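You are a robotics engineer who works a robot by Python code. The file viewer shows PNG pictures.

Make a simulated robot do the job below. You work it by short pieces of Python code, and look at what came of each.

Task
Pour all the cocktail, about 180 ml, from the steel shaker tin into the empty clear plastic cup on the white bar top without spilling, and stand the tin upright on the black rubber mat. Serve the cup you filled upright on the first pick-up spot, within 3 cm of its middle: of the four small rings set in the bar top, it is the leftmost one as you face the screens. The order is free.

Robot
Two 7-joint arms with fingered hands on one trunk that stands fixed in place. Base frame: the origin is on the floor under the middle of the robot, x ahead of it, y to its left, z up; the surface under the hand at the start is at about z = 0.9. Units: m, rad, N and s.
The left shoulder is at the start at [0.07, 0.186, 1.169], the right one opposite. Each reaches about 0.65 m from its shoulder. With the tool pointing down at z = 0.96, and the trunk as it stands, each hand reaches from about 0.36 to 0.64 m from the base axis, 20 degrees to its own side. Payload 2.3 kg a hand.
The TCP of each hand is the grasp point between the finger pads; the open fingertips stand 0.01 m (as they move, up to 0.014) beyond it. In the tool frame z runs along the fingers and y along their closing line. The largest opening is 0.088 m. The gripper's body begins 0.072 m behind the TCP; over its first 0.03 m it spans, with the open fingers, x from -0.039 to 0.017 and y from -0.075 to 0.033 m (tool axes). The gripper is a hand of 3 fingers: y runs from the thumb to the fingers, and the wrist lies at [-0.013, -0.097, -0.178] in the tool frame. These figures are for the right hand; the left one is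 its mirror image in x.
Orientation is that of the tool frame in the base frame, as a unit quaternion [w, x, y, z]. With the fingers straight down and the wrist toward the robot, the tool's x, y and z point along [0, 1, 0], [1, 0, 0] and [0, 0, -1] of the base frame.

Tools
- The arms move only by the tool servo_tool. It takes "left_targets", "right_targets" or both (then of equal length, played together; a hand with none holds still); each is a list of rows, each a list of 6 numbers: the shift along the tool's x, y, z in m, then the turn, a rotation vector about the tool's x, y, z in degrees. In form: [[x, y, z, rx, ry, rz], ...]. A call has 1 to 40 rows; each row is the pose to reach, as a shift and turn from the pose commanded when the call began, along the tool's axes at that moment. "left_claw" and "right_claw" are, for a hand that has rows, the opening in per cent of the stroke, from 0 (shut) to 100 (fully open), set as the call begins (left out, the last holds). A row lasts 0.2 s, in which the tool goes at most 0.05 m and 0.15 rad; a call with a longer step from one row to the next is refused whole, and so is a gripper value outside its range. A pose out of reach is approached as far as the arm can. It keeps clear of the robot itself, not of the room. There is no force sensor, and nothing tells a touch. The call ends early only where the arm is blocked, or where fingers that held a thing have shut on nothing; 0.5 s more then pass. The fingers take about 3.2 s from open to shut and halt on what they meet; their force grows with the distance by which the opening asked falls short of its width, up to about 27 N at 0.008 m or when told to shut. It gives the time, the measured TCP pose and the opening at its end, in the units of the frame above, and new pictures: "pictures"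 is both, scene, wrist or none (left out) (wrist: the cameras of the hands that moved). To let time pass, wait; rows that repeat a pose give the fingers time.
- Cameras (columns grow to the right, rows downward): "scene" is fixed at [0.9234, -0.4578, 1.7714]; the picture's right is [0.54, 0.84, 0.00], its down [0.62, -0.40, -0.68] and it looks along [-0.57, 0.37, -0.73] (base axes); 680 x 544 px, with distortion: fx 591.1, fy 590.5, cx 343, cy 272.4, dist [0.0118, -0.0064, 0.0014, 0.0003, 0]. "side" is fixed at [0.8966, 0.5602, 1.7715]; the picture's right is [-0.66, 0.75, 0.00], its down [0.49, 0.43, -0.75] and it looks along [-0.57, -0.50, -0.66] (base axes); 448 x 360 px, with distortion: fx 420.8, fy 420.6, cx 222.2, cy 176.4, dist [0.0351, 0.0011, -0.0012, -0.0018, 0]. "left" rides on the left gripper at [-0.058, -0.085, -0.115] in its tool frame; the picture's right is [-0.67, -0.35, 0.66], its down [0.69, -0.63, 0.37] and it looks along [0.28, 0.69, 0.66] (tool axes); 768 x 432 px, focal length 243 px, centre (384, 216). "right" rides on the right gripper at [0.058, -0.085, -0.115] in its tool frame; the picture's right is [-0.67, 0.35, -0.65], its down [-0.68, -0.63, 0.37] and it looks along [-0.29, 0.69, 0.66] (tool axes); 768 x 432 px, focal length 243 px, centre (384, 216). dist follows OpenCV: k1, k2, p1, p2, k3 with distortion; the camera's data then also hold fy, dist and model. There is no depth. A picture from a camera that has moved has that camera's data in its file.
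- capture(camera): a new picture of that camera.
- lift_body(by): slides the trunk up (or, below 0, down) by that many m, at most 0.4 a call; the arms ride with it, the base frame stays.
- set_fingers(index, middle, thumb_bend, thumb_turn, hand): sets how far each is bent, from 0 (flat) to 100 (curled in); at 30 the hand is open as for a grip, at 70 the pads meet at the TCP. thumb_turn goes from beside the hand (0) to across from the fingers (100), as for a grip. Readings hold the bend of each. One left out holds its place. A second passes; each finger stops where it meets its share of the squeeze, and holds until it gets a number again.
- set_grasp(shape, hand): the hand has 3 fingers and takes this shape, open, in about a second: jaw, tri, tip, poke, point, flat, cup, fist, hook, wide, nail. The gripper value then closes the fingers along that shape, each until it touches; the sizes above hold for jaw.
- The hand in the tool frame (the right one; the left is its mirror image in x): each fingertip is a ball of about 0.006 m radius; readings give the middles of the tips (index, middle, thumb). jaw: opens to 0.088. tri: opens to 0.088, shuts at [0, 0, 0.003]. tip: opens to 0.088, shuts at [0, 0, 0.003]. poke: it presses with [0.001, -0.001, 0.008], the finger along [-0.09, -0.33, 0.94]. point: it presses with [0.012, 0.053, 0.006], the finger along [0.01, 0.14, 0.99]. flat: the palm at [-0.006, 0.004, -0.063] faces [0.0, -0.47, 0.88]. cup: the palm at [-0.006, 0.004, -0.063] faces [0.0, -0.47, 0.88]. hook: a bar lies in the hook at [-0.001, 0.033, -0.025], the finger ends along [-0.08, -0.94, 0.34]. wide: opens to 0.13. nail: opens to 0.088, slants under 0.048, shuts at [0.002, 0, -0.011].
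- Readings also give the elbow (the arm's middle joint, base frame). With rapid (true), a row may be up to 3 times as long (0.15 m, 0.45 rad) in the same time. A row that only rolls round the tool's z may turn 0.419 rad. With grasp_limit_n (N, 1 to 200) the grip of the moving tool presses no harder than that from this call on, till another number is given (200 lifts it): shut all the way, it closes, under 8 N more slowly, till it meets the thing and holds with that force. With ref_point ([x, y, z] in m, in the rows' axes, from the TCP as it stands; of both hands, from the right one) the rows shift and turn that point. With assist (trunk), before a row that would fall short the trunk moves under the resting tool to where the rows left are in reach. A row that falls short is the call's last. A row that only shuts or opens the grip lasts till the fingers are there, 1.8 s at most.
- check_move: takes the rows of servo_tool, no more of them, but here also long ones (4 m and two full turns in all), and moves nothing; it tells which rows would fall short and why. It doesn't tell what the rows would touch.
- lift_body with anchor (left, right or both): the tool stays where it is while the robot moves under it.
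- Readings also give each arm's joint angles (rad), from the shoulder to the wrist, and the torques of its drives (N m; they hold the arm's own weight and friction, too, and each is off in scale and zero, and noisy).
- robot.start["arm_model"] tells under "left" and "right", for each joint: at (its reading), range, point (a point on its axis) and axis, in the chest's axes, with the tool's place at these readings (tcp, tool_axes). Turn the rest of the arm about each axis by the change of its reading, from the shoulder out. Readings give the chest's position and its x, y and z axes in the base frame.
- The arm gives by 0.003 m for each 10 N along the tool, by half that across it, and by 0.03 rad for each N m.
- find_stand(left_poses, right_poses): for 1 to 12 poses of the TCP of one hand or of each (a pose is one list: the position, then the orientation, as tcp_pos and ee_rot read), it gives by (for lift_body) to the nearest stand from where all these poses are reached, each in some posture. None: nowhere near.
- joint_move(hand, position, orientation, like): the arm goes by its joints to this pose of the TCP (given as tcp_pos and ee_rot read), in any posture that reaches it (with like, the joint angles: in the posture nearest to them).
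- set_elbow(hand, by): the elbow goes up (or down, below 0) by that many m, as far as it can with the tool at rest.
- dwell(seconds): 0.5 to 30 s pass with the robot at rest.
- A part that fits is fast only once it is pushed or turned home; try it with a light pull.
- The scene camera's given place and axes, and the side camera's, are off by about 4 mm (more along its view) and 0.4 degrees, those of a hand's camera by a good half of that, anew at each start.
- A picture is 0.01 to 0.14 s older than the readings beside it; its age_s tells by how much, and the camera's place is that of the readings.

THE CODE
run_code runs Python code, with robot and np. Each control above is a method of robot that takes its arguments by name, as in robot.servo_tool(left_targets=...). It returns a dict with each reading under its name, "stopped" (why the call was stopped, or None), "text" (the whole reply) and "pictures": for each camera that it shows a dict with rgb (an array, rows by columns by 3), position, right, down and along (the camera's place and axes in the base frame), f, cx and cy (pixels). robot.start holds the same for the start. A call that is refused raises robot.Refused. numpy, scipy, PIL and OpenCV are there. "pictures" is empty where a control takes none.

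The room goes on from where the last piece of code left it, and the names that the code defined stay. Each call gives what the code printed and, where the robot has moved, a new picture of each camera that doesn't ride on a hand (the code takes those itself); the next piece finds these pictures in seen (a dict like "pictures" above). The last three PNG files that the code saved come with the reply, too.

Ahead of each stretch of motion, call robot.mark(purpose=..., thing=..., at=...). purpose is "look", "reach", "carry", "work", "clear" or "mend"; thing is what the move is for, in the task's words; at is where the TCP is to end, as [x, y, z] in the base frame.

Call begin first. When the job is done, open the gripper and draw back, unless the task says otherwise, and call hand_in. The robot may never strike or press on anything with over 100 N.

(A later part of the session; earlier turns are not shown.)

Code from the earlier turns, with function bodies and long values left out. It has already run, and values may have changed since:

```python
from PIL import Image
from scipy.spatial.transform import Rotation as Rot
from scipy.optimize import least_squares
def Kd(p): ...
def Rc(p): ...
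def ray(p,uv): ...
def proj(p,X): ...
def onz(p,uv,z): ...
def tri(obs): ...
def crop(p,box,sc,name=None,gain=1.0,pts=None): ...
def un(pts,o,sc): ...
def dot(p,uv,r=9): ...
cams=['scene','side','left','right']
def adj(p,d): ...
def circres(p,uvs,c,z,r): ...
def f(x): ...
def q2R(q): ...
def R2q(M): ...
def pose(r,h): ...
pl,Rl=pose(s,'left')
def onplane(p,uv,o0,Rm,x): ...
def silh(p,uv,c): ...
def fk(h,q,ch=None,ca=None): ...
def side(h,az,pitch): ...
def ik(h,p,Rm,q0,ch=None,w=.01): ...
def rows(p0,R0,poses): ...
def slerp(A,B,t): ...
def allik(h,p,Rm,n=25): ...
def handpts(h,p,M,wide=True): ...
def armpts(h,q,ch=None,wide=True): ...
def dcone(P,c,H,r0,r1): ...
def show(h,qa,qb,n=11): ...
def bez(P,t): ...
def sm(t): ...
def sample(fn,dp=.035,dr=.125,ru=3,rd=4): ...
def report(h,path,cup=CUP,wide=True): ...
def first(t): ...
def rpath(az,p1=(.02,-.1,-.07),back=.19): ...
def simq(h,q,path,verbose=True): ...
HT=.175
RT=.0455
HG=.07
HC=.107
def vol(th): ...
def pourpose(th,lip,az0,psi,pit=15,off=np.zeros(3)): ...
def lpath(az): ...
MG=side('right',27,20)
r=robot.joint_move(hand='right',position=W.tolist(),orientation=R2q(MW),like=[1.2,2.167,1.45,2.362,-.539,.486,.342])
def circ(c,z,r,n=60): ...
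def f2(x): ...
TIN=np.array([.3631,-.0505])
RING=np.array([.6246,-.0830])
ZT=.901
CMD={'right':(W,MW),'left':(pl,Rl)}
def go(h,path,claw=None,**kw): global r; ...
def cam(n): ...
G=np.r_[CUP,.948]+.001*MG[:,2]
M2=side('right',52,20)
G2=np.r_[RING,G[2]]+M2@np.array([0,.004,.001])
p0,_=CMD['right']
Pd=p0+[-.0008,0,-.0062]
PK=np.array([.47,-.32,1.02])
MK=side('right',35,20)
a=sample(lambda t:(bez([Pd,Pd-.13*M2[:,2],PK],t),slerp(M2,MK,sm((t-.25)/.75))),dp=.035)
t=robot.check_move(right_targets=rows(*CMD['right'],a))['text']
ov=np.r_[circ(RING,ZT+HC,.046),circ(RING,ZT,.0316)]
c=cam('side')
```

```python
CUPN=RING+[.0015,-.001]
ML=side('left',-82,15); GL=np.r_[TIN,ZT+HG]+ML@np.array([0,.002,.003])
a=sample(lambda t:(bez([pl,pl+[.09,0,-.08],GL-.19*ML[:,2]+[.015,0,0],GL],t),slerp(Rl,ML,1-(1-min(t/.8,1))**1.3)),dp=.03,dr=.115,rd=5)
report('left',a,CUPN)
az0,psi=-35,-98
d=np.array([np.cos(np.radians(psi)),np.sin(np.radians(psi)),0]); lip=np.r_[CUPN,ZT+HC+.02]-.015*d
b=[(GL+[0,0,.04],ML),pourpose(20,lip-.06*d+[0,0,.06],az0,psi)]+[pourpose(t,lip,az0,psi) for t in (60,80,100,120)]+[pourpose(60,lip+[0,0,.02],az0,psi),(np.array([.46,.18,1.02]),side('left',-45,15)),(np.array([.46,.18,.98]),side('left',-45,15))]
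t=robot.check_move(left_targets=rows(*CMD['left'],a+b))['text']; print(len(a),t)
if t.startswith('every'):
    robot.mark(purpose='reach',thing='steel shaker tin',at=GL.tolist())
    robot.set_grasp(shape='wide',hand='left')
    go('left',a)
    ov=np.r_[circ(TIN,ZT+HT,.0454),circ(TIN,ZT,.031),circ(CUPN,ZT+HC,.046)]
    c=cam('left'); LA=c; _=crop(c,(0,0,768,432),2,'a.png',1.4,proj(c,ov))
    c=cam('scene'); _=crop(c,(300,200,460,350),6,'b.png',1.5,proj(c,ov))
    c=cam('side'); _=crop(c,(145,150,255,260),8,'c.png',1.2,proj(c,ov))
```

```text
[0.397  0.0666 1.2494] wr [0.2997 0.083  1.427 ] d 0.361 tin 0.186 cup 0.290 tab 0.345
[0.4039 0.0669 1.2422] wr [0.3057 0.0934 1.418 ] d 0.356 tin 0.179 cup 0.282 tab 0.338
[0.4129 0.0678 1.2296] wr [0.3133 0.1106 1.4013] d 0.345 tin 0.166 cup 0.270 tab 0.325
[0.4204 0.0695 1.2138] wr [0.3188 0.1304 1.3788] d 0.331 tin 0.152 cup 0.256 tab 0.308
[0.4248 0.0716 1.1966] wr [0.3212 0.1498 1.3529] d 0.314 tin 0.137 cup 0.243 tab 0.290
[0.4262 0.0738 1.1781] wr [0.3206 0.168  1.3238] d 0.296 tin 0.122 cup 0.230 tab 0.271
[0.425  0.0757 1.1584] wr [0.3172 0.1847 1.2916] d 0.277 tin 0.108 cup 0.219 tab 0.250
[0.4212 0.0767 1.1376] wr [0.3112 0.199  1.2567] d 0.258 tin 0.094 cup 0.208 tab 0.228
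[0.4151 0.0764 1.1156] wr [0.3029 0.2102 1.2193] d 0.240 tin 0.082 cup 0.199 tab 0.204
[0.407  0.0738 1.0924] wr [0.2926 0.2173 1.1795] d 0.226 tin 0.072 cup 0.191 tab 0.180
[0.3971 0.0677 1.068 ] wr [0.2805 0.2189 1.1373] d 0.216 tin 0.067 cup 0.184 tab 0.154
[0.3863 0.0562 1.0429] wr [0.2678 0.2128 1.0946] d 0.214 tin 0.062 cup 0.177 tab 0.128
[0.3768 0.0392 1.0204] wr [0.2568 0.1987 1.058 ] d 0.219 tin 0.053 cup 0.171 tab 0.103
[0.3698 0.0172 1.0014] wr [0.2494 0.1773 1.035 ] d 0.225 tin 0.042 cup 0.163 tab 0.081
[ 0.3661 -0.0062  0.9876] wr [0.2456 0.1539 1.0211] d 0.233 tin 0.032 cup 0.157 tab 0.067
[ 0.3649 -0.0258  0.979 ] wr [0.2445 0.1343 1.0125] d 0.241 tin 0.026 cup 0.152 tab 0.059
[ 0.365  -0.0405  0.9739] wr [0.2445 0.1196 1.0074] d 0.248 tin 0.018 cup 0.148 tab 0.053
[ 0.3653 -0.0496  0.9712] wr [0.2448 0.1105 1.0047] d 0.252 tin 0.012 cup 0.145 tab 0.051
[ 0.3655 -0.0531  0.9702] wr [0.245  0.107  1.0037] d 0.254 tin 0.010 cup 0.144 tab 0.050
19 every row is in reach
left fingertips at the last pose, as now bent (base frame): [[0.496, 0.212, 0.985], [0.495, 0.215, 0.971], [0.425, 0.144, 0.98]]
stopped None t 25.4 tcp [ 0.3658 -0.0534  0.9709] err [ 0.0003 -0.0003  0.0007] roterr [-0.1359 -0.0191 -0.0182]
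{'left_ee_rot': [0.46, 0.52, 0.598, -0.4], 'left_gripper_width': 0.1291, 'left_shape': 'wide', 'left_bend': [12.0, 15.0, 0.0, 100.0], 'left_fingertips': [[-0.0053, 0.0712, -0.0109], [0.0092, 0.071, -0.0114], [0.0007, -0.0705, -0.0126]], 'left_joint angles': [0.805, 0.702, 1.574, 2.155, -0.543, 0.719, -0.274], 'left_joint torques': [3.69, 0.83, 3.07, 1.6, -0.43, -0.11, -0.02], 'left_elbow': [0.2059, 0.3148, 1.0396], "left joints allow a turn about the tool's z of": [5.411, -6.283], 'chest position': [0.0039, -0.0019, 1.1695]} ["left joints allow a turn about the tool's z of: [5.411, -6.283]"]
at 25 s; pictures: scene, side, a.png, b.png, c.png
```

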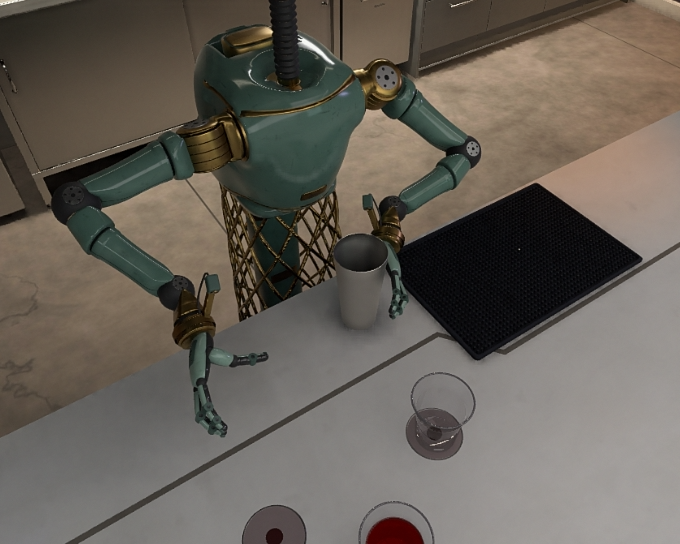

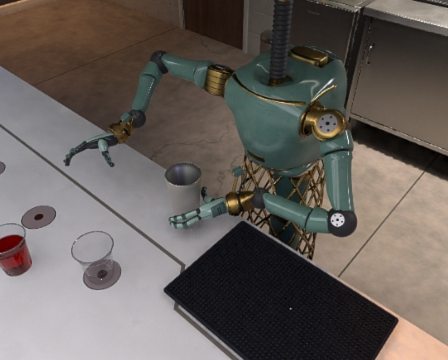

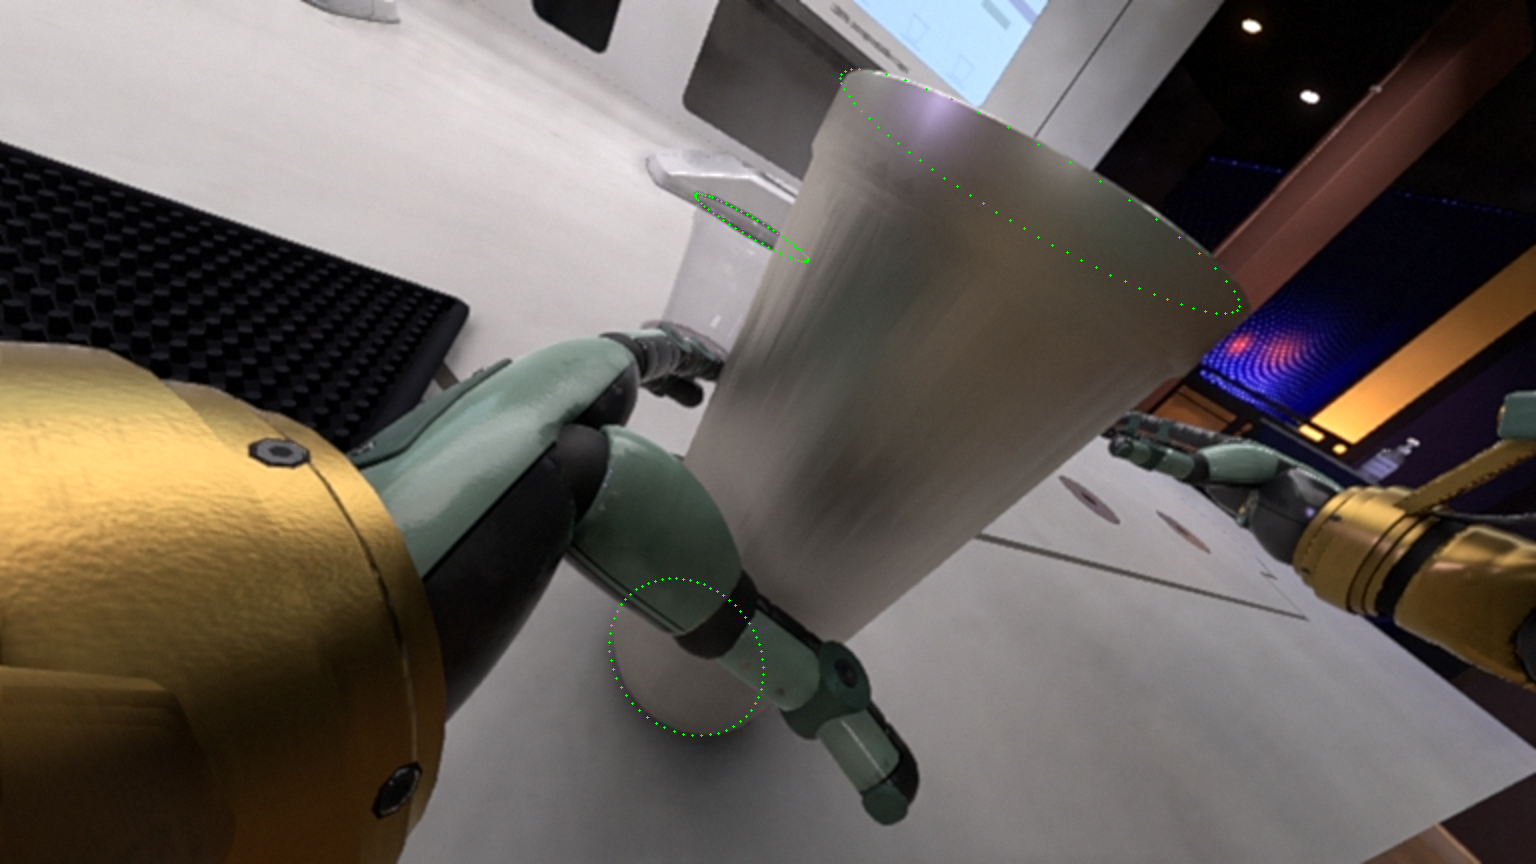

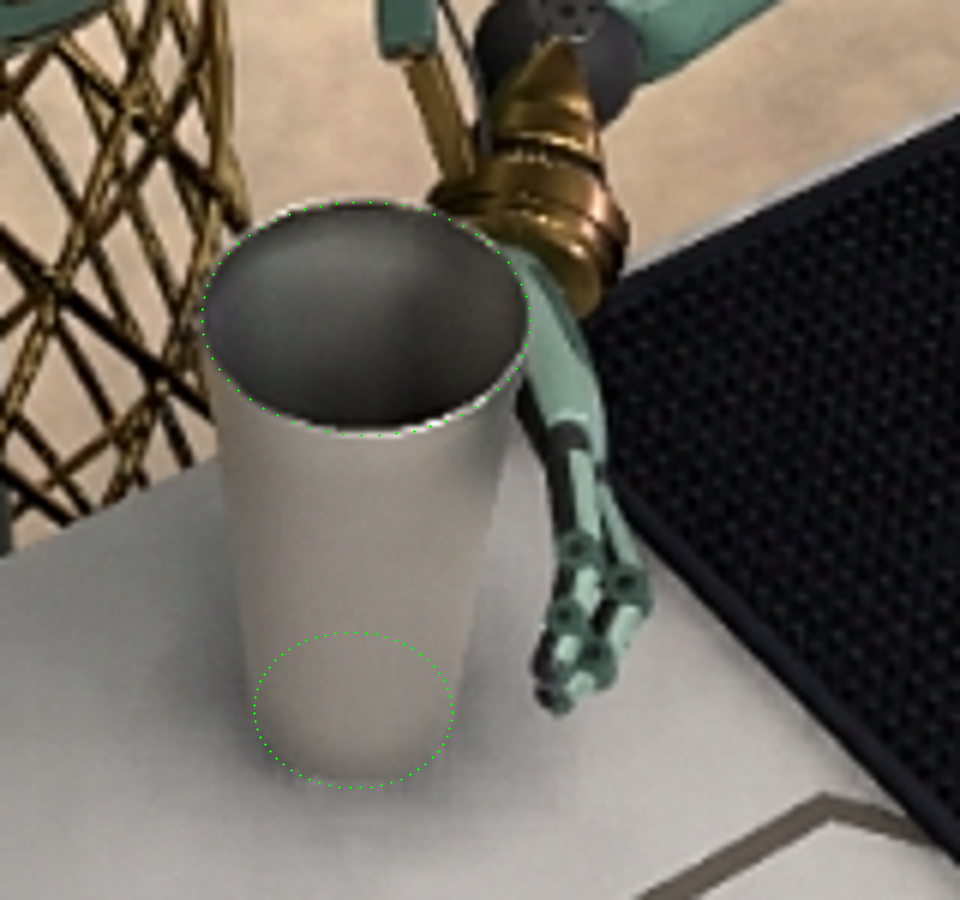

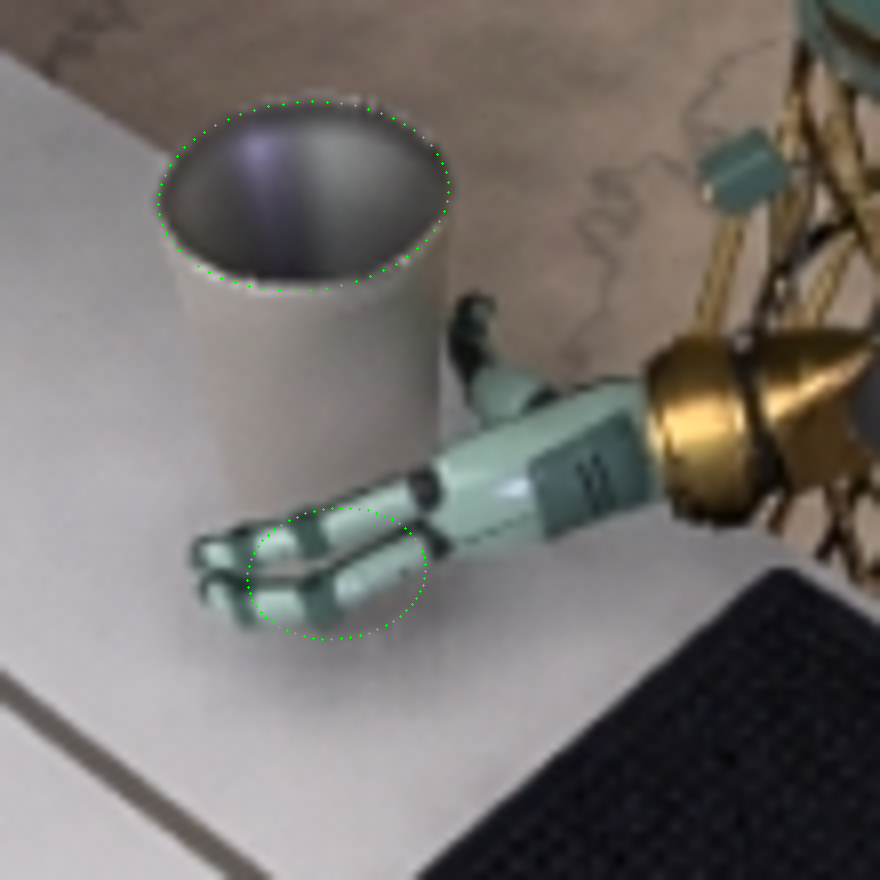

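```python
go('left',[CMD['left']],claw=0,grasp_limit_n=200)
c=cam('left'); LB=c; rB=r; _=crop(c,(0,0,768,432),2,'a.png',1.4,proj(c,ov))
c=cam('scene'); _=crop(c,(300,200,460,350),6,'b.png',1.5,proj(c,ov))
c=cam('side'); _=crop(c,(145,150,255,260),8,'c.png',1.2,proj(c,ov))
```

```text
stopped None t 28.2 tcp [ 0.364  -0.0522  0.9699] err [-0.0015  0.0009 -0.0003] roterr [-0.1359 -0.0191 -0.0182]
{'left_ee_rot': [0.46, 0.52, 0.598, -0.4], 'left_gripper_width': 0.0706, 'left_shape': 'wide', 'left_bend': [41.0, 41.0, 34.0, 98.0], 'left_fingertips': [[-0.005, 0.0383, 0.0028], [0.0098, 0.0382, 0.0035], [0.0001, -0.0424, 0.0029]], 'left_joint angles': [0.803, 0.702, 1.574, 2.157, -0.543, 0.719, -0.274], 'left_joint torques': [4.71, -0.02, 3.41, 1.39, -0.42, 0.07, 0.0], 'left_elbow': [0.2061, 0.317, 1.0363], "left joints allow a turn about the tool's z of": [5.411, -6.283], 'chest position': [0.0038, -0.0021, 1.1695]} ["left joints allow a turn about the tool's z of: [5.411, -6.283]"]
at 28 s; pictures: scene, side, a.png, b.png, c.png
```

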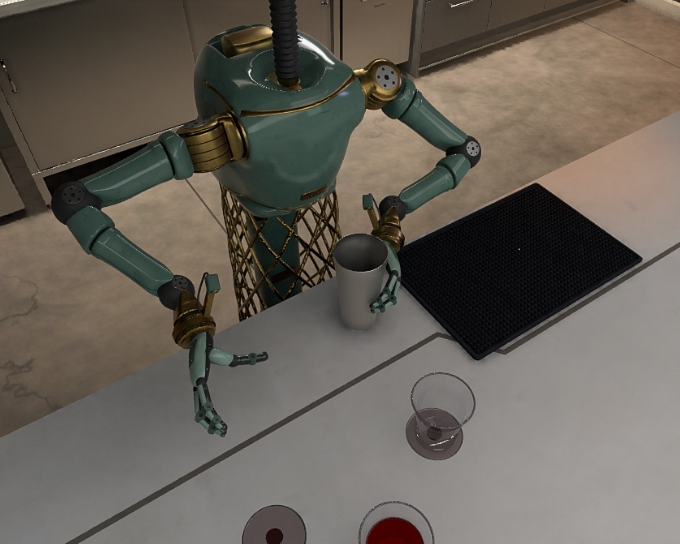

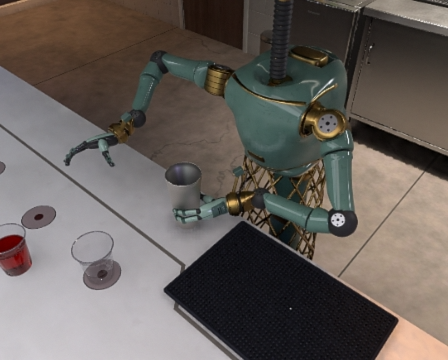

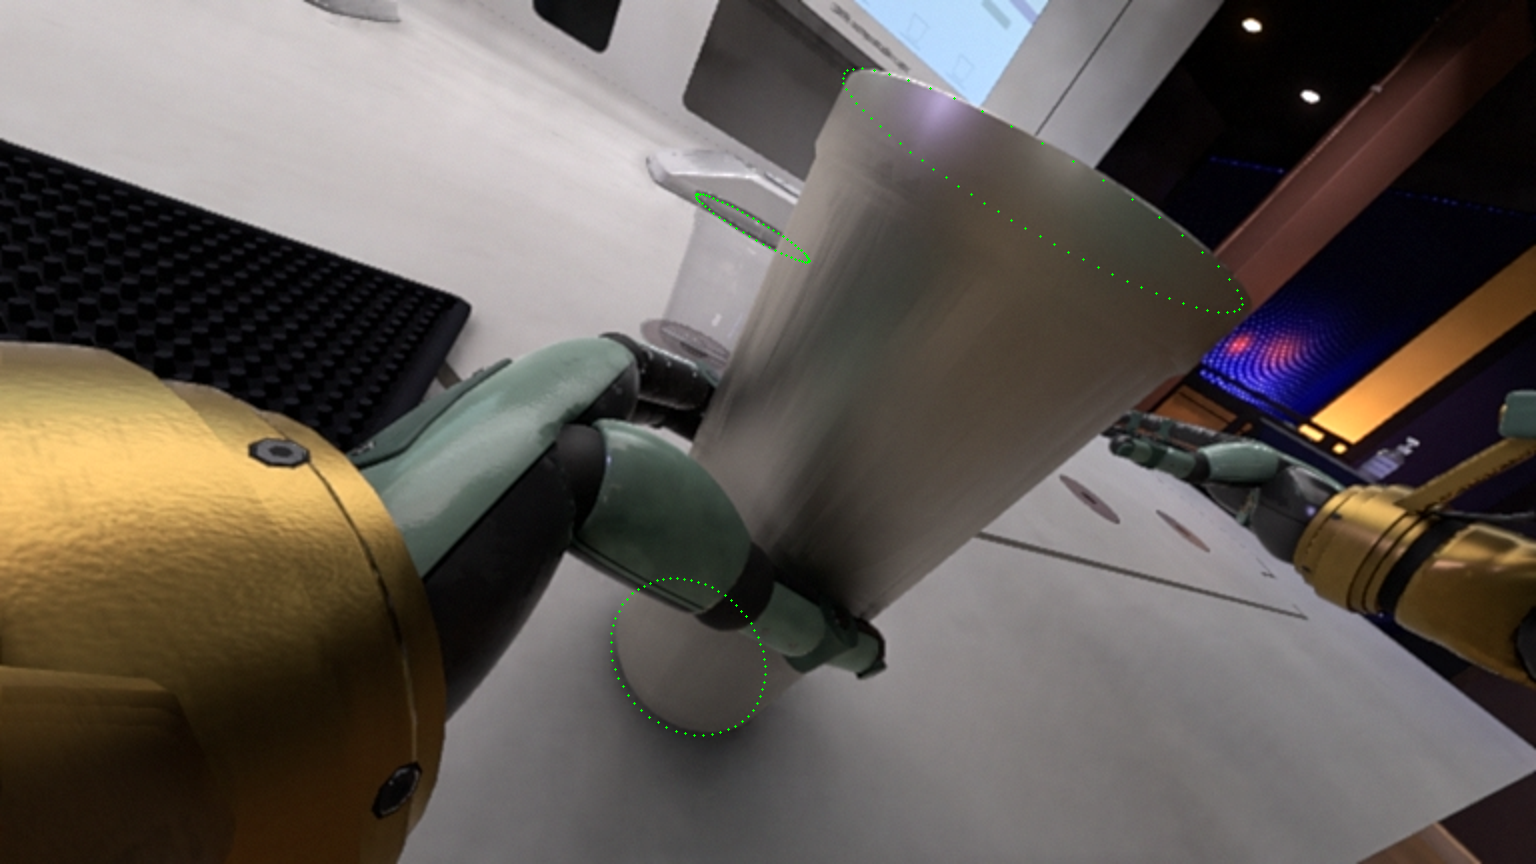

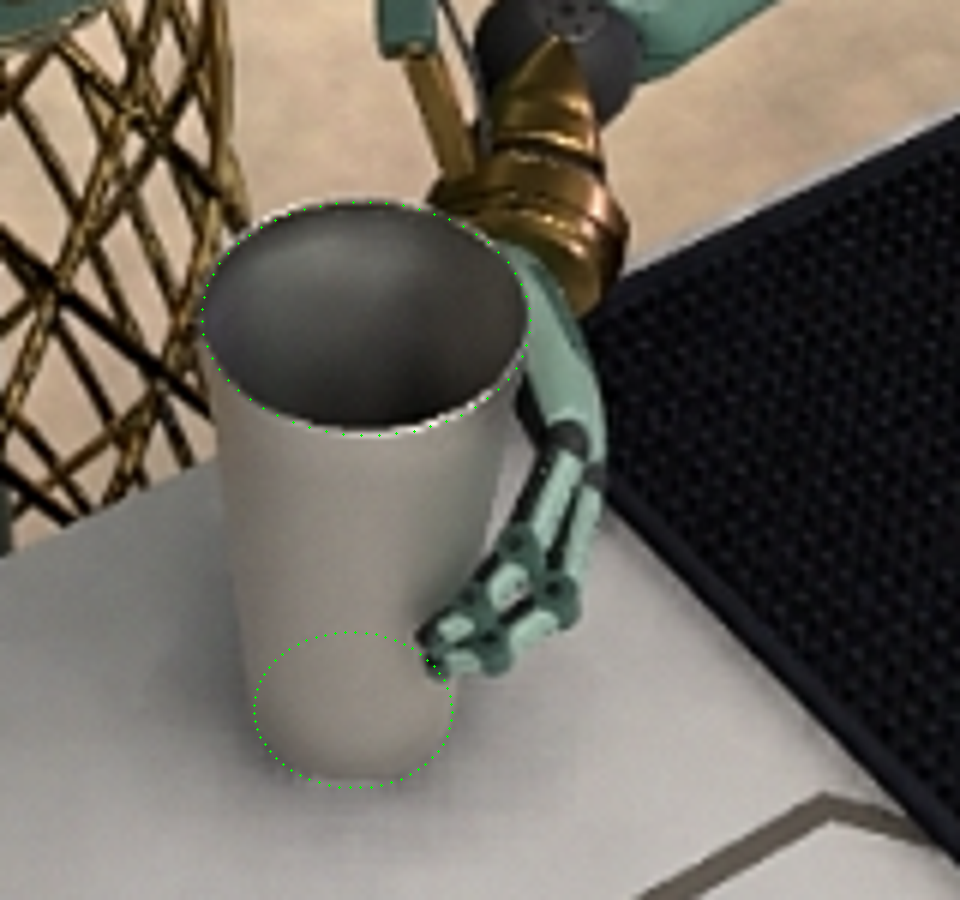

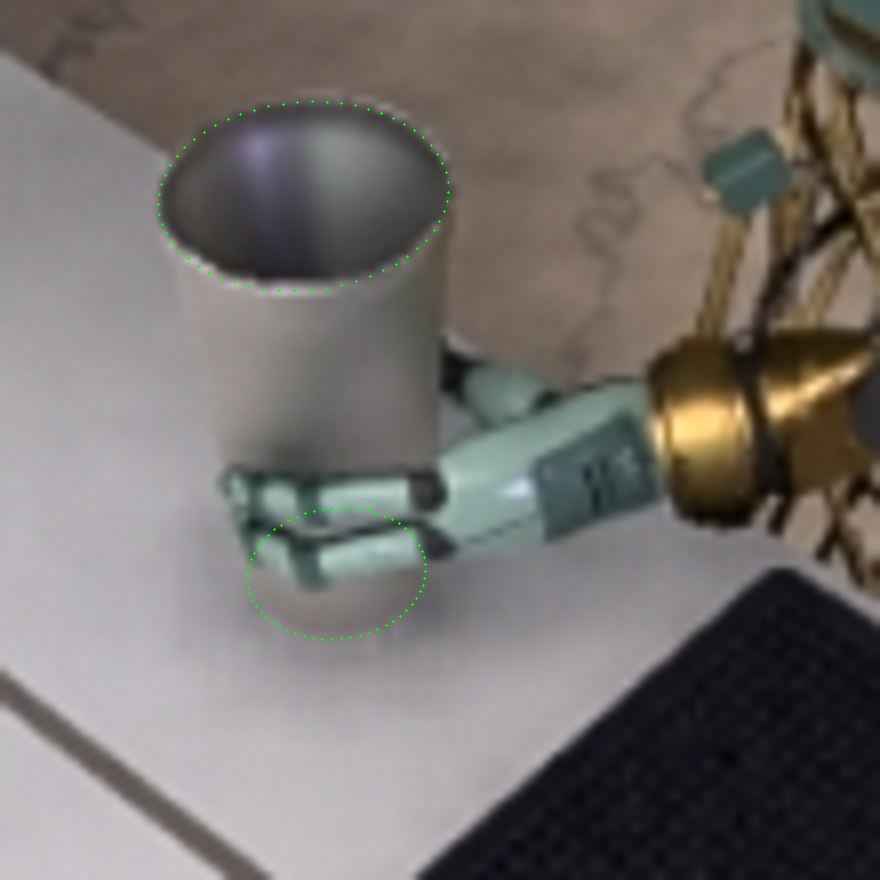

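```python
pB,MB=pose(rB,'left')
TB=MB.T@(np.r_[TIN+[-.0005,0],ZT]-pB); TA=MB.T@np.array([0,0,1.])   # tin base and axis in the tool frame
def tinov(p,M,TB_=None,TA_=None):
    b=p+M@(TB if TB_ is None else TB_); a=M@(TA if TA_ is None else TA_); u=np.cross(a,M[:,1]); u/=np.linalg.norm(u); v=np.cross(a,u)
    t=np.linspace(0,2*np.pi,60,endpoint=False)[:,None]; cc=u*np.cos(t)+v*np.sin(t)
    return np.r_[b+a*HT+RT*cc,b+.031*cc]
OFF=TB+TA*HG; print(OFF,TA)
PP=pourpose(55,lip-.012*d+[0,0,.018],az0,psi,off=OFF)
robot.mark(purpose='carry',thing='steel shaker tin to the cup',at=PP[0].tolist())
U=GL+[.012,.006,.04]
a=[(bez([GL,GL+[0,0,.025],U],t),ML) for t in (.08,.3,.6,.87,1)]
go('left',a)
ov=np.r_[tinov(*pose(r,'left')),circ(CUPN,ZT+HC,.046)]
c=cam('left'); _=crop(c,(0,0,768,432),2,'a.png',1.4,proj(c,ov))
c=cam('scene'); _=crop(c,(300,200,460,350),6,'b.png',1.5,proj(c,ov))
```

```text
[-0.0006 -0.0012 -0.0021] [-0.9665  0.     -0.2565]
stopped None t 29.7 tcp [ 0.3766 -0.049   1.0112] err [-0.0009 -0.0019  0.001 ] roterr [-0.1359 -0.0191 -0.0182]
{'left_ee_rot': [0.46, 0.52, 0.598, -0.4], 'left_gripper_width': 0.0706, 'left_shape': 'wide', 'left_bend': [41.0, 41.0, 34.0, 99.0], 'left_fingertips': [[-0.0036, 0.038, 0.0036], [0.0101, 0.0381, 0.0028], [0.001, -0.0428, 0.0037]], 'left_joint angles': [0.974, 0.742, 1.574, 2.255, -0.333, 0.766, -0.33], 'left_joint torques': [5.78, -0.33, 4.33, 1.95, -0.74, -0.11, 0.03], 'left_elbow': [0.2188, 0.323, 1.0662], "left joints allow a turn about the tool's z of": [0.524, -6.283], 'chest position': [0.0049, -0.0018, 1.1693]} ["left joints allow a turn about the tool's z of: [0.524, -6.283]"]
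at 30 s; pictures: scene, side, a.png, b.png
```

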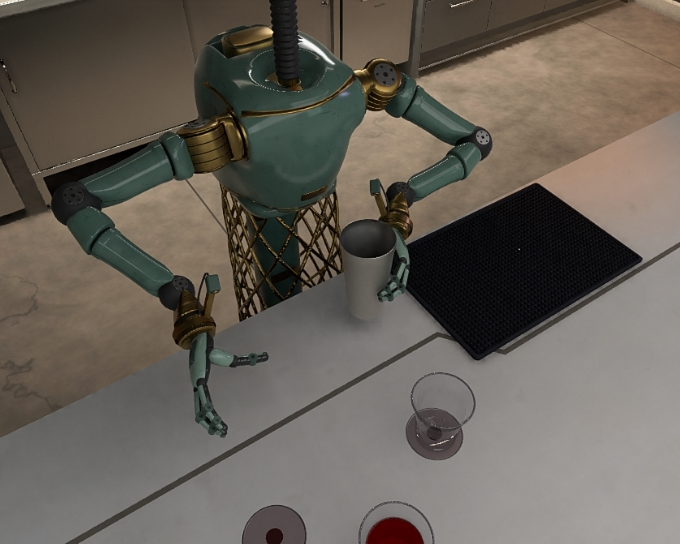

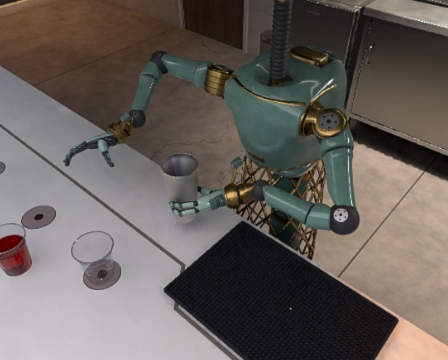

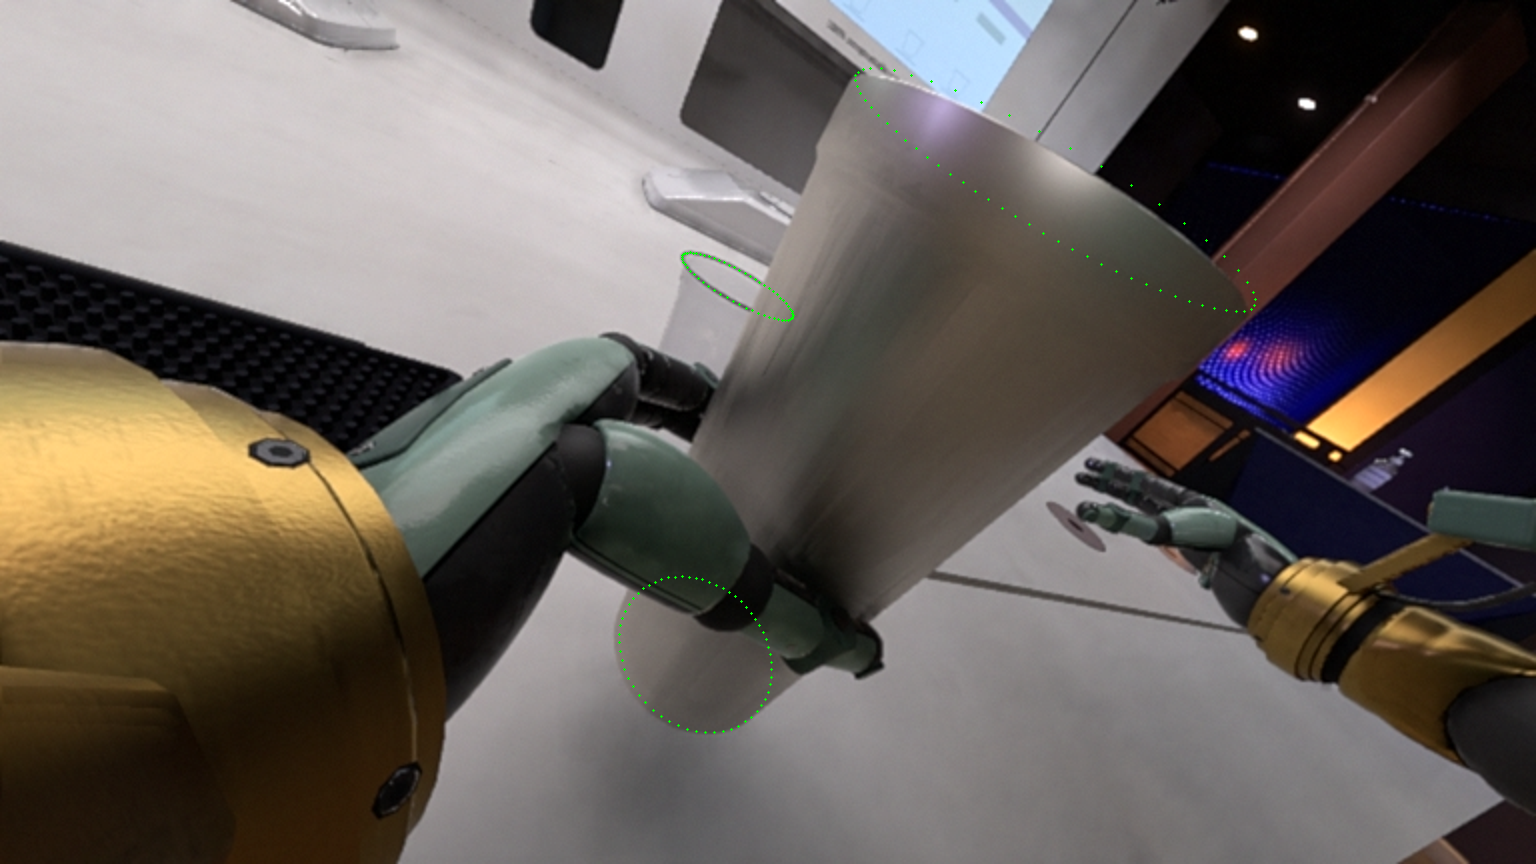

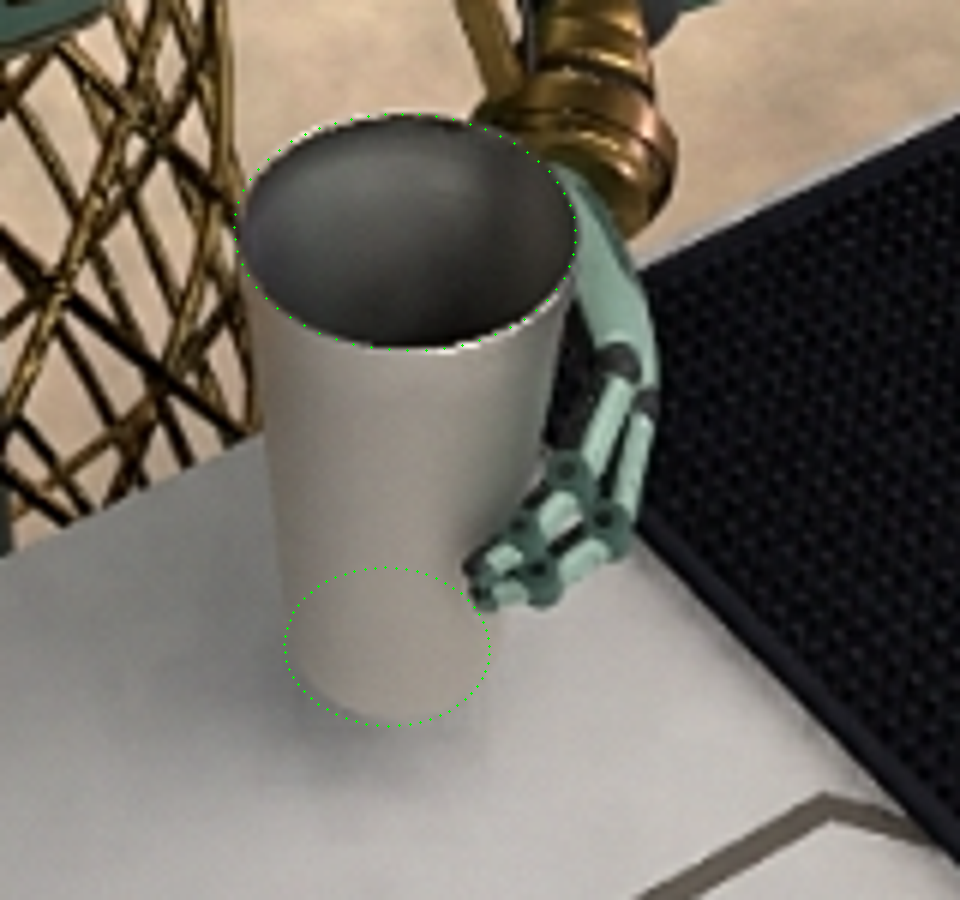

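```python
from scipy.spatial import cKDTree
def cuptree():
    return cKDTree(np.concatenate([circ(CUPN,ZT+h,np.interp(h,[0,.07,.08,.105,.1085],[.032,.038,.042,.048,.047]),120) for h in np.linspace(0,.1085,40)]))
CT=cuptree()
def tinsurf(p,M):
    o=tinov(p,M); return np.concatenate([o[:60]*k+o[60:]*(1-k) for k in np.linspace(0,1,60)])
def clear(path):
    for p,M in path:
        Sx=tinsurf(p,M); A=handpts('left',p,M,False); o=tinov(p,M)[:60]; lp=o[o[:,2].argmin()]
        print(p,'tilt %.1f'%np.degrees(np.arccos(min(1,(M@TA)[2]))),'lip',lp-np.r_[CUPN,ZT+HC],'tin-cup %.3f tin-tab %.3f hand-cup %.3f hand-tab %.3f'%(CT.query(Sx)[0].min(),Sx[:,2].min()-ZT,(CT.query(A[:,:3])[0]-A[:,3]).min(),(A[:,2]-A[:,3]).min()-ZT))
AX=np.cross([0,0,1],d)
def fn(t):
    return bez([U,U+[.08,.06,.01],PP[0]+[-.03,.08,-.01],PP[0]+[0,.04,-.005],PP[0]],t), Rot.from_rotvec(AX*np.radians(55)*np.clip((t-.4)/.6,0,1)**1.8).as_matrix()@side('left',-82+(az0+82)*sm(t/.8),15)
a=sample(fn,dp=.025,dr=.1,ru=4,rd=6)
clear(a)
b=[pourpose(t,lip,az0,psi,off=OFF) for t in (68,72,80,90,100,110,120)]; print(); clear(b)
t=robot.check_move(left_targets=rows(*CMD['left'],a+b))['text']; print(len(a),t)
ok=t.startswith('every') and min(CT.query(tinsurf(*x))[0].min() for x in a)>.015
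if ok:
    go('left',a)
    def look():
        ov=np.r_[tinov(*pose(r,'left')),circ(CUPN,ZT+HC,.046)]
        A=crop(cam('left'),(250,0,768,432),2,'a.png',1.4,proj(cam('left'),ov))
        c=cam('scene'); B=crop(c,(380,280,580,480),4,None,1.4,proj(c,ov))
        c=cam('side'); Cc=crop(c,(40,180,200,340),5,None,1.2,proj(c,ov))
        Image.fromarray(np.c_['1',B,Cc] if False else np.concatenate([B,Cc],1)).save('b.png')
        c=cam('right'); crop(c,(0,132,300,432),3,'c.png',1.4,proj(c,ov))
    look()
```

```text
[ 0.3804 -0.0449  1.0106] tilt 0.1 lip [-0.2407 -0.0045  0.1086] tin-cup 0.166 tin-tab 0.041 hand-cup 0.147 hand-tab 0.090
[ 0.3881 -0.0391  1.0114] tilt 0.1 lip [-0.2329  0.0013  0.1094] tin-cup 0.159 tin-tab 0.041 hand-cup 0.142 hand-tab 0.091
[ 0.4007 -0.0297  1.0125] tilt 0.1 lip [-0.2198  0.0107  0.1104] tin-cup 0.149 tin-tab 0.042 hand-cup 0.133 hand-tab 0.092
[ 0.4182 -0.0168  1.0135] tilt 0.1 lip [-0.2011  0.0238  0.1115] tin-cup 0.136 tin-tab 0.044 hand-cup 0.123 hand-tab 0.093
[ 0.4377 -0.0027  1.0144] tilt 0.1 lip [-0.1797  0.0383  0.1124] tin-cup 0.123 tin-tab 0.044 hand-cup 0.115 hand-tab 0.094
[0.4575 0.0112 1.015 ] tilt 0.1 lip [-0.1577  0.0527  0.113 ] tin-cup 0.112 tin-tab 0.045 hand-cup 0.110 hand-tab 0.094
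[0.4776 0.0248 1.0154] tilt 0.1 lip [-0.1352  0.067   0.1134] tin-cup 0.102 tin-tab 0.045 hand-cup 0.110 hand-tab 0.095
[0.4979 0.038  1.0156] tilt 0.1 lip [-0.1121  0.0812  0.1136] tin-cup 0.095 tin-tab 0.046 hand-cup 0.112 hand-tab 0.095
[0.5185 0.0505 1.0158] tilt 0.1 lip [-0.0884  0.0951  0.1138] tin-cup 0.090 tin-tab 0.046 hand-cup 0.118 hand-tab 0.095
[0.5397 0.0624 1.0159] tilt 0.2 lip [-0.0682  0.1062  0.1139] tin-cup 0.088 tin-tab 0.046 hand-cup 0.125 hand-tab 0.095
[0.5612 0.073  1.0161] tilt 1.2 lip [-0.0707  0.1103  0.1133] tin-cup 0.087 tin-tab 0.046 hand-cup 0.114 hand-tab 0.096
[0.581  0.0811 1.0163] tilt 3.5 lip [-0.0523  0.1141  0.1114] tin-cup 0.088 tin-tab 0.045 hand-cup 0.104 hand-tab 0.098
[0.598  0.0862 1.0166] tilt 6.9 lip [-0.0374  0.1133  0.1085] tin-cup 0.088 tin-tab 0.044 hand-cup 0.097 hand-tab 0.099
[0.6122 0.0885 1.017 ] tilt 11.1 lip [-0.0262  0.1085  0.1044] tin-cup 0.087 tin-tab 0.042 hand-cup 0.090 hand-tab 0.100
[0.6234 0.0881 1.0176] tilt 15.9 lip [-0.014   0.1     0.0991] tin-cup 0.084 tin-tab 0.042 hand-cup 0.085 hand-tab 0.099
[0.6319 0.0856 1.0182] tilt 21.3 lip [-0.0054  0.0894  0.0926] tin-cup 0.078 tin-tab 0.042 hand-cup 0.081 hand-tab 0.095
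[0.6381 0.0817 1.0189] tilt 26.8 lip [0.     0.078  0.0851] tin-cup 0.070 tin-tab 0.042 hand-cup 0.077 hand-tab 0.092
[0.6422 0.0769 1.0196] tilt 32.3 lip [0.0033 0.0665 0.0769] tin-cup 0.061 tin-tab 0.044 hand-cup 0.074 hand-tab 0.089
[0.645  0.0716 1.0204] tilt 37.9 lip [0.0052 0.0554 0.0681] tin-cup 0.051 tin-tab 0.046 hand-cup 0.071 hand-tab 0.086
[0.6465 0.0664 1.021 ] tilt 43.0 lip [0.0061 0.0457 0.0594] tin-cup 0.042 tin-tab 0.048 hand-cup 0.068 hand-tab 0.084
[0.6473 0.0622 1.0216] tilt 47.3 lip [0.0065 0.0383 0.052 ] tin-cup 0.035 tin-tab 0.051 hand-cup 0.066 hand-tab 0.082
[0.6476 0.0588 1.022 ] tilt 50.6 lip [0.0065 0.0329 0.0461] tin-cup 0.029 tin-tab 0.053 hand-cup 0.065 hand-tab 0.081
[0.6477 0.0564 1.0223] tilt 53.0 lip [0.0064 0.0293 0.0417] tin-cup 0.025 tin-tab 0.055 hand-cup 0.064 hand-tab 0.080
[0.6478 0.055  1.0225] tilt 54.5 lip [0.0064 0.0272 0.039 ] tin-cup 0.022 tin-tab 0.056 hand-cup 0.064 hand-tab 0.080
[0.6478 0.0544 1.0226] tilt 55.1 lip [0.0063 0.0264 0.0379] tin-cup 0.021 tin-tab 0.057 hand-cup 0.064 hand-tab 0.080

[0.6464 0.0449 1.0306] tilt 68.1 lip [0.0047 0.0145 0.0199] tin-cup 0.008 tin-tab 0.075 hand-cup 0.062 hand-tab 0.083
[0.6464 0.0445 1.0387] tilt 72.1 lip [0.0047 0.0145 0.0199] tin-cup 0.011 tin-tab 0.087 hand-cup 0.063 hand-tab 0.090
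[0.646  0.0419 1.0546] tilt 80.1 lip [0.0047 0.0145 0.0199] tin-cup 0.015 tin-tab 0.111 hand-cup 0.066 hand-tab 0.104
[0.6451 0.0356 1.0737] tilt 90.1 lip [-0.      0.0152  0.0199] tin-cup 0.021 tin-tab 0.127 hand-cup 0.070 hand-tab 0.115
[0.6438 0.0262 1.0914] tilt 100.1 lip [-0.      0.0152  0.02  ] tin-cup 0.026 tin-tab 0.127 hand-cup 0.075 hand-tab 0.118
[0.6421 0.0138 1.1072] tilt 110.1 lip [-0.      0.0152  0.02  ] tin-cup 0.030 tin-tab 0.127 hand-cup 0.075 hand-tab 0.120
[ 0.64   -0.0011  1.1206] tilt 120.1 lip [-0.      0.0152  0.02  ] tin-cup 0.032 tin-tab 0.127 hand-cup 0.075 hand-tab 0.122
25 every row is in reach
left fingertips at the last pose, as now bent (base frame): [[0.657, -0.022, 1.148], [0.655, -0.011, 1.156], [0.625, 0.022, 1.088]]
stopped None t 35.5 tcp [0.6476 0.0555 1.0228] err [-0.0002  0.0011  0.0002] roterr [-0.2819  0.2373  0.2014]
{'left_ee_rot': [0.454, 0.487, 0.72, 0.197], 'left_gripper_width': 0.0769, 'left_shape': 'wide', 'left_bend': [42.0, 42.0, 34.0, 99.0], 'left_fingertips': [[-0.0046, 0.0366, 0.0028], [0.0093, 0.0369, 0.0043], [-0.0002, -0.0443, 0.0037]], 'left_joint angles': [1.306, 0.126, 1.419, 0.955, -0.339, 1.051, -0.717], 'left_joint torques': [9.68, -0.85, 3.37, -0.19, -1.01, 0.4, 0.09], 'left_elbow': [0.2918, 0.1896, 1.1064], "left joints allow a turn about the tool's z of": [1.92, -0.698], 'chest position': [0.007, -0.0027, 1.1681]} ["left joints allow a turn about the tool's z of: [1.92, -0.698]"]
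at 36 s; pictures: scene, side, a.png, b.png, c.png
```

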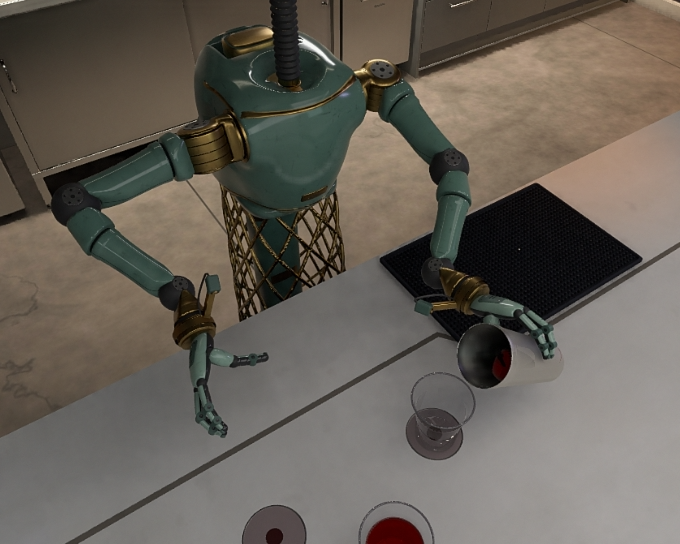

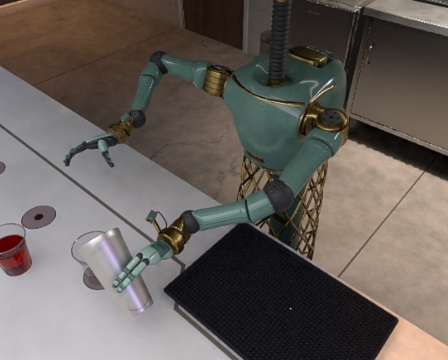

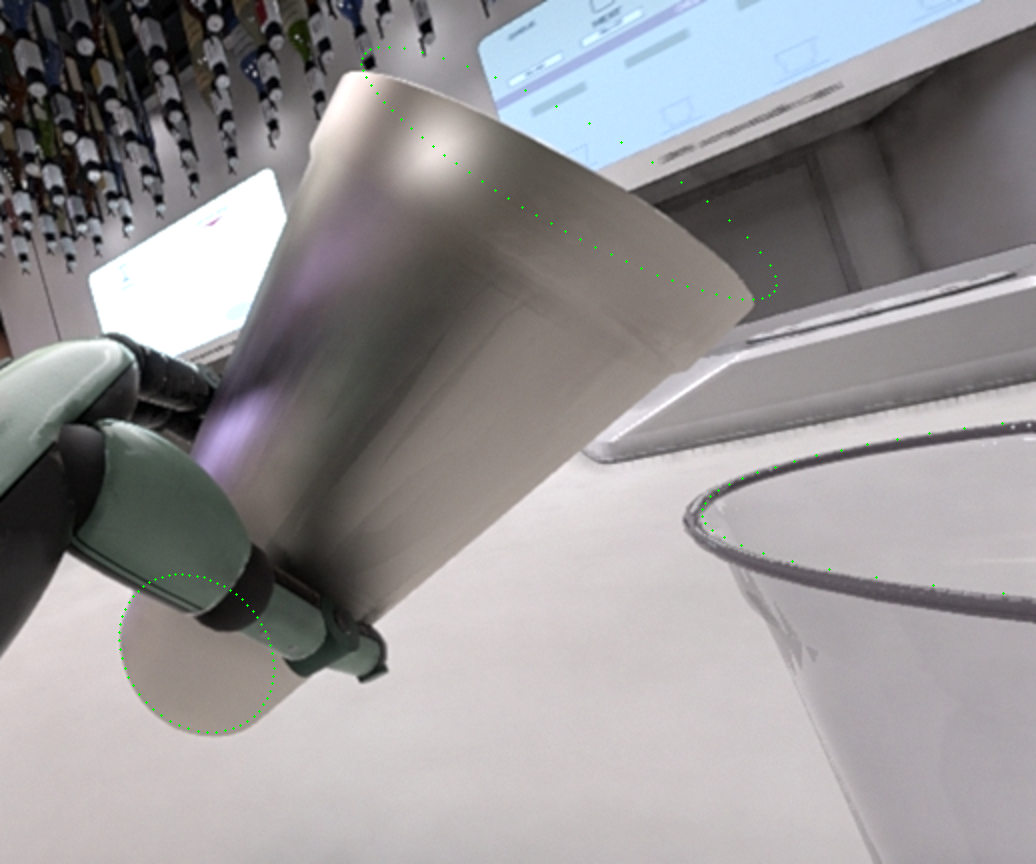

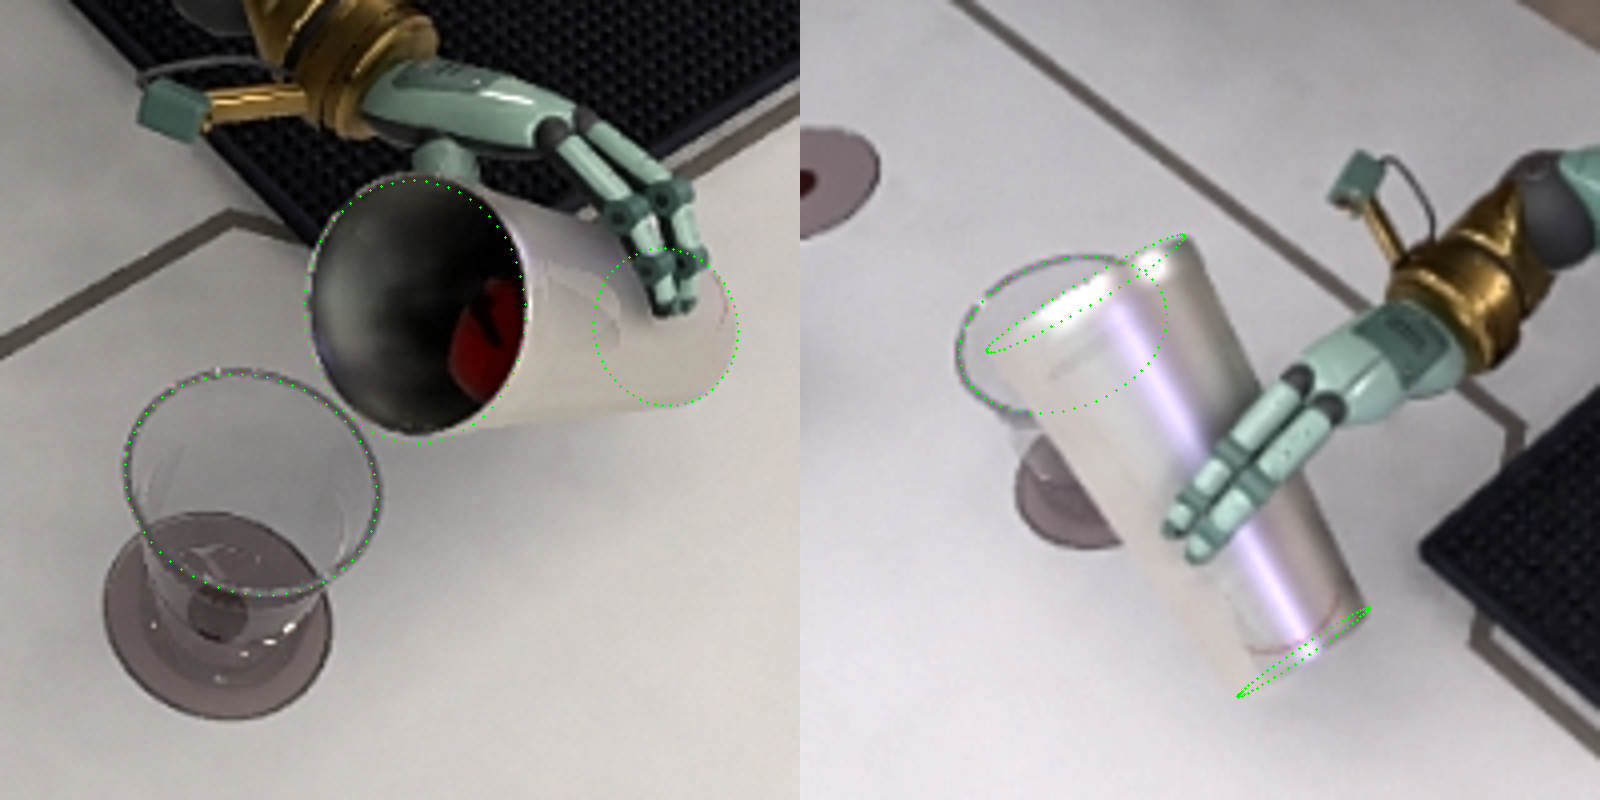

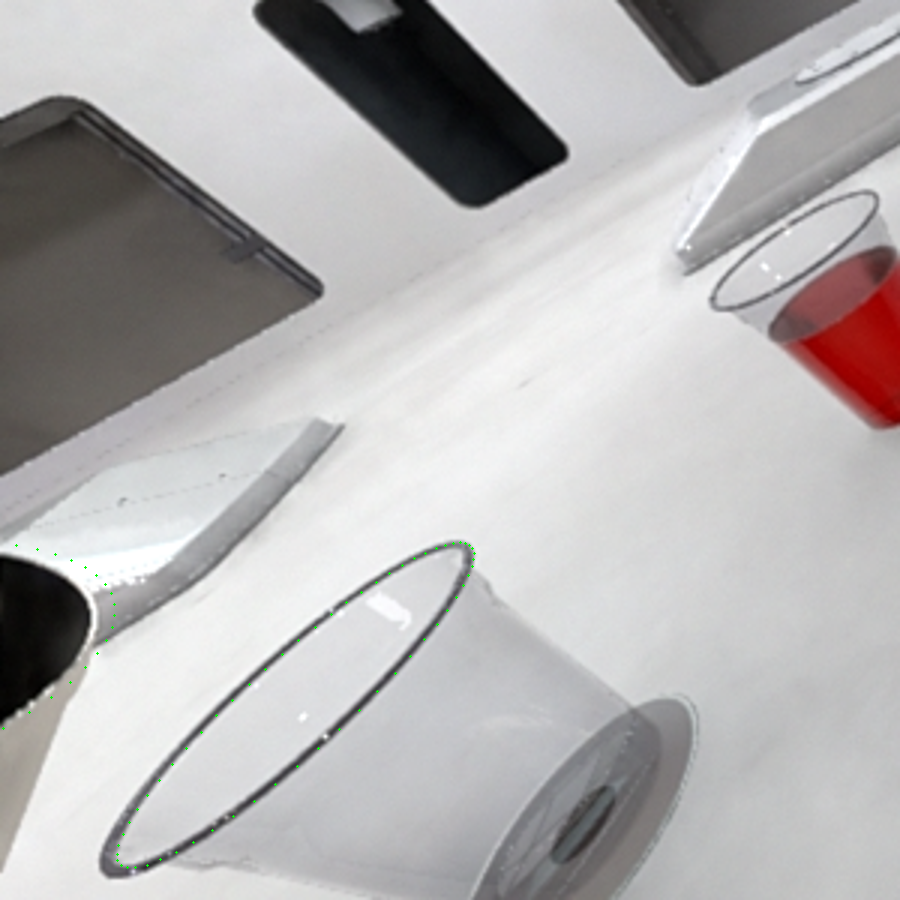

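```python
cs,cd,cl,cr=[cam(n) for n in cams]
obs=[(cs,un([(308,300),(322,230),(365,185),(415,173),(470,190),(512,240),(527,300),(513,370),(470,422),(420,435),(365,415),(325,368)],(380,280),4)),
(cr,un([(5,550),(45,560),(80,588),(94,622),(80,665),(45,698),(8,722)],(0,132),3)),
(cl,un([(355,71),(420,88),(500,122),(600,174),(690,234),(740,278),(754,300)],(250,0),2)),
(cd,un([(185,348),(388,236)],(40,180),5))]
pN,MN=pose(r,'left')
def rimpts(c,a,n=720):
    u=np.cross(a,[0,0,1.]);u/=np.linalg.norm(u);v=np.cross(a,u);t=np.linspace(0,2*np.pi,n)[:,None]; return c+RT*(u*np.cos(t)+v*np.sin(t))
c0=pN+MN@(TB+TA*HT); a0=MN@TA
def g(x):
    P=rimpts(c0+x[:3],Rot.from_rotvec(x[3:]).apply(a0),3000)
    return np.r_[np.concatenate([cKDTree(proj(c,P)).query(u)[0]/w for (c,u),w in zip(obs,[.7,1.5,3,.8])]),x[3:]/.02]
so=least_squares(g,np.r_[-.002,.002,0,0,0,0],diff_step=None,x_scale=.001); print(so.x,so.fun)
P=rimpts(c0+so.x[:3],Rot.from_rotvec(so.x[3:]).apply(a0)); print('lip rel',P[P[:,2].argmin()]-np.r_[CUPN,ZT+HC],'planned',lip-.012*d+[0,0,.018]-np.r_[CUPN,ZT+HC])
print(MN.T@(robot.capture(camera='left')['pictures']['left']['position']-pN))
```

```text
[-0.0018  0.0036 -0.     -0.0092 -0.0197 -0.0294] [ 0.6431  2.1943  1.5852  0.036   0.6098  0.7245  0.2358  0.277   1.1224  0.3594  0.7206  0.4331  0.7134  0.7818  0.746   0.7375  0.1636  0.3811  1.1001
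  1.2286  0.9263  0.5708  0.1239  0.1775  0.2479  0.5753  2.0547  0.8664 -0.4586 -0.9858 -1.4682]
lip rel [0.0017 0.0313 0.0389] planned [0.0038 0.0267 0.038 ]
[-0.0572 -0.0844 -0.1164]
at 36 s; pictures: none, as the robot has not moved
```

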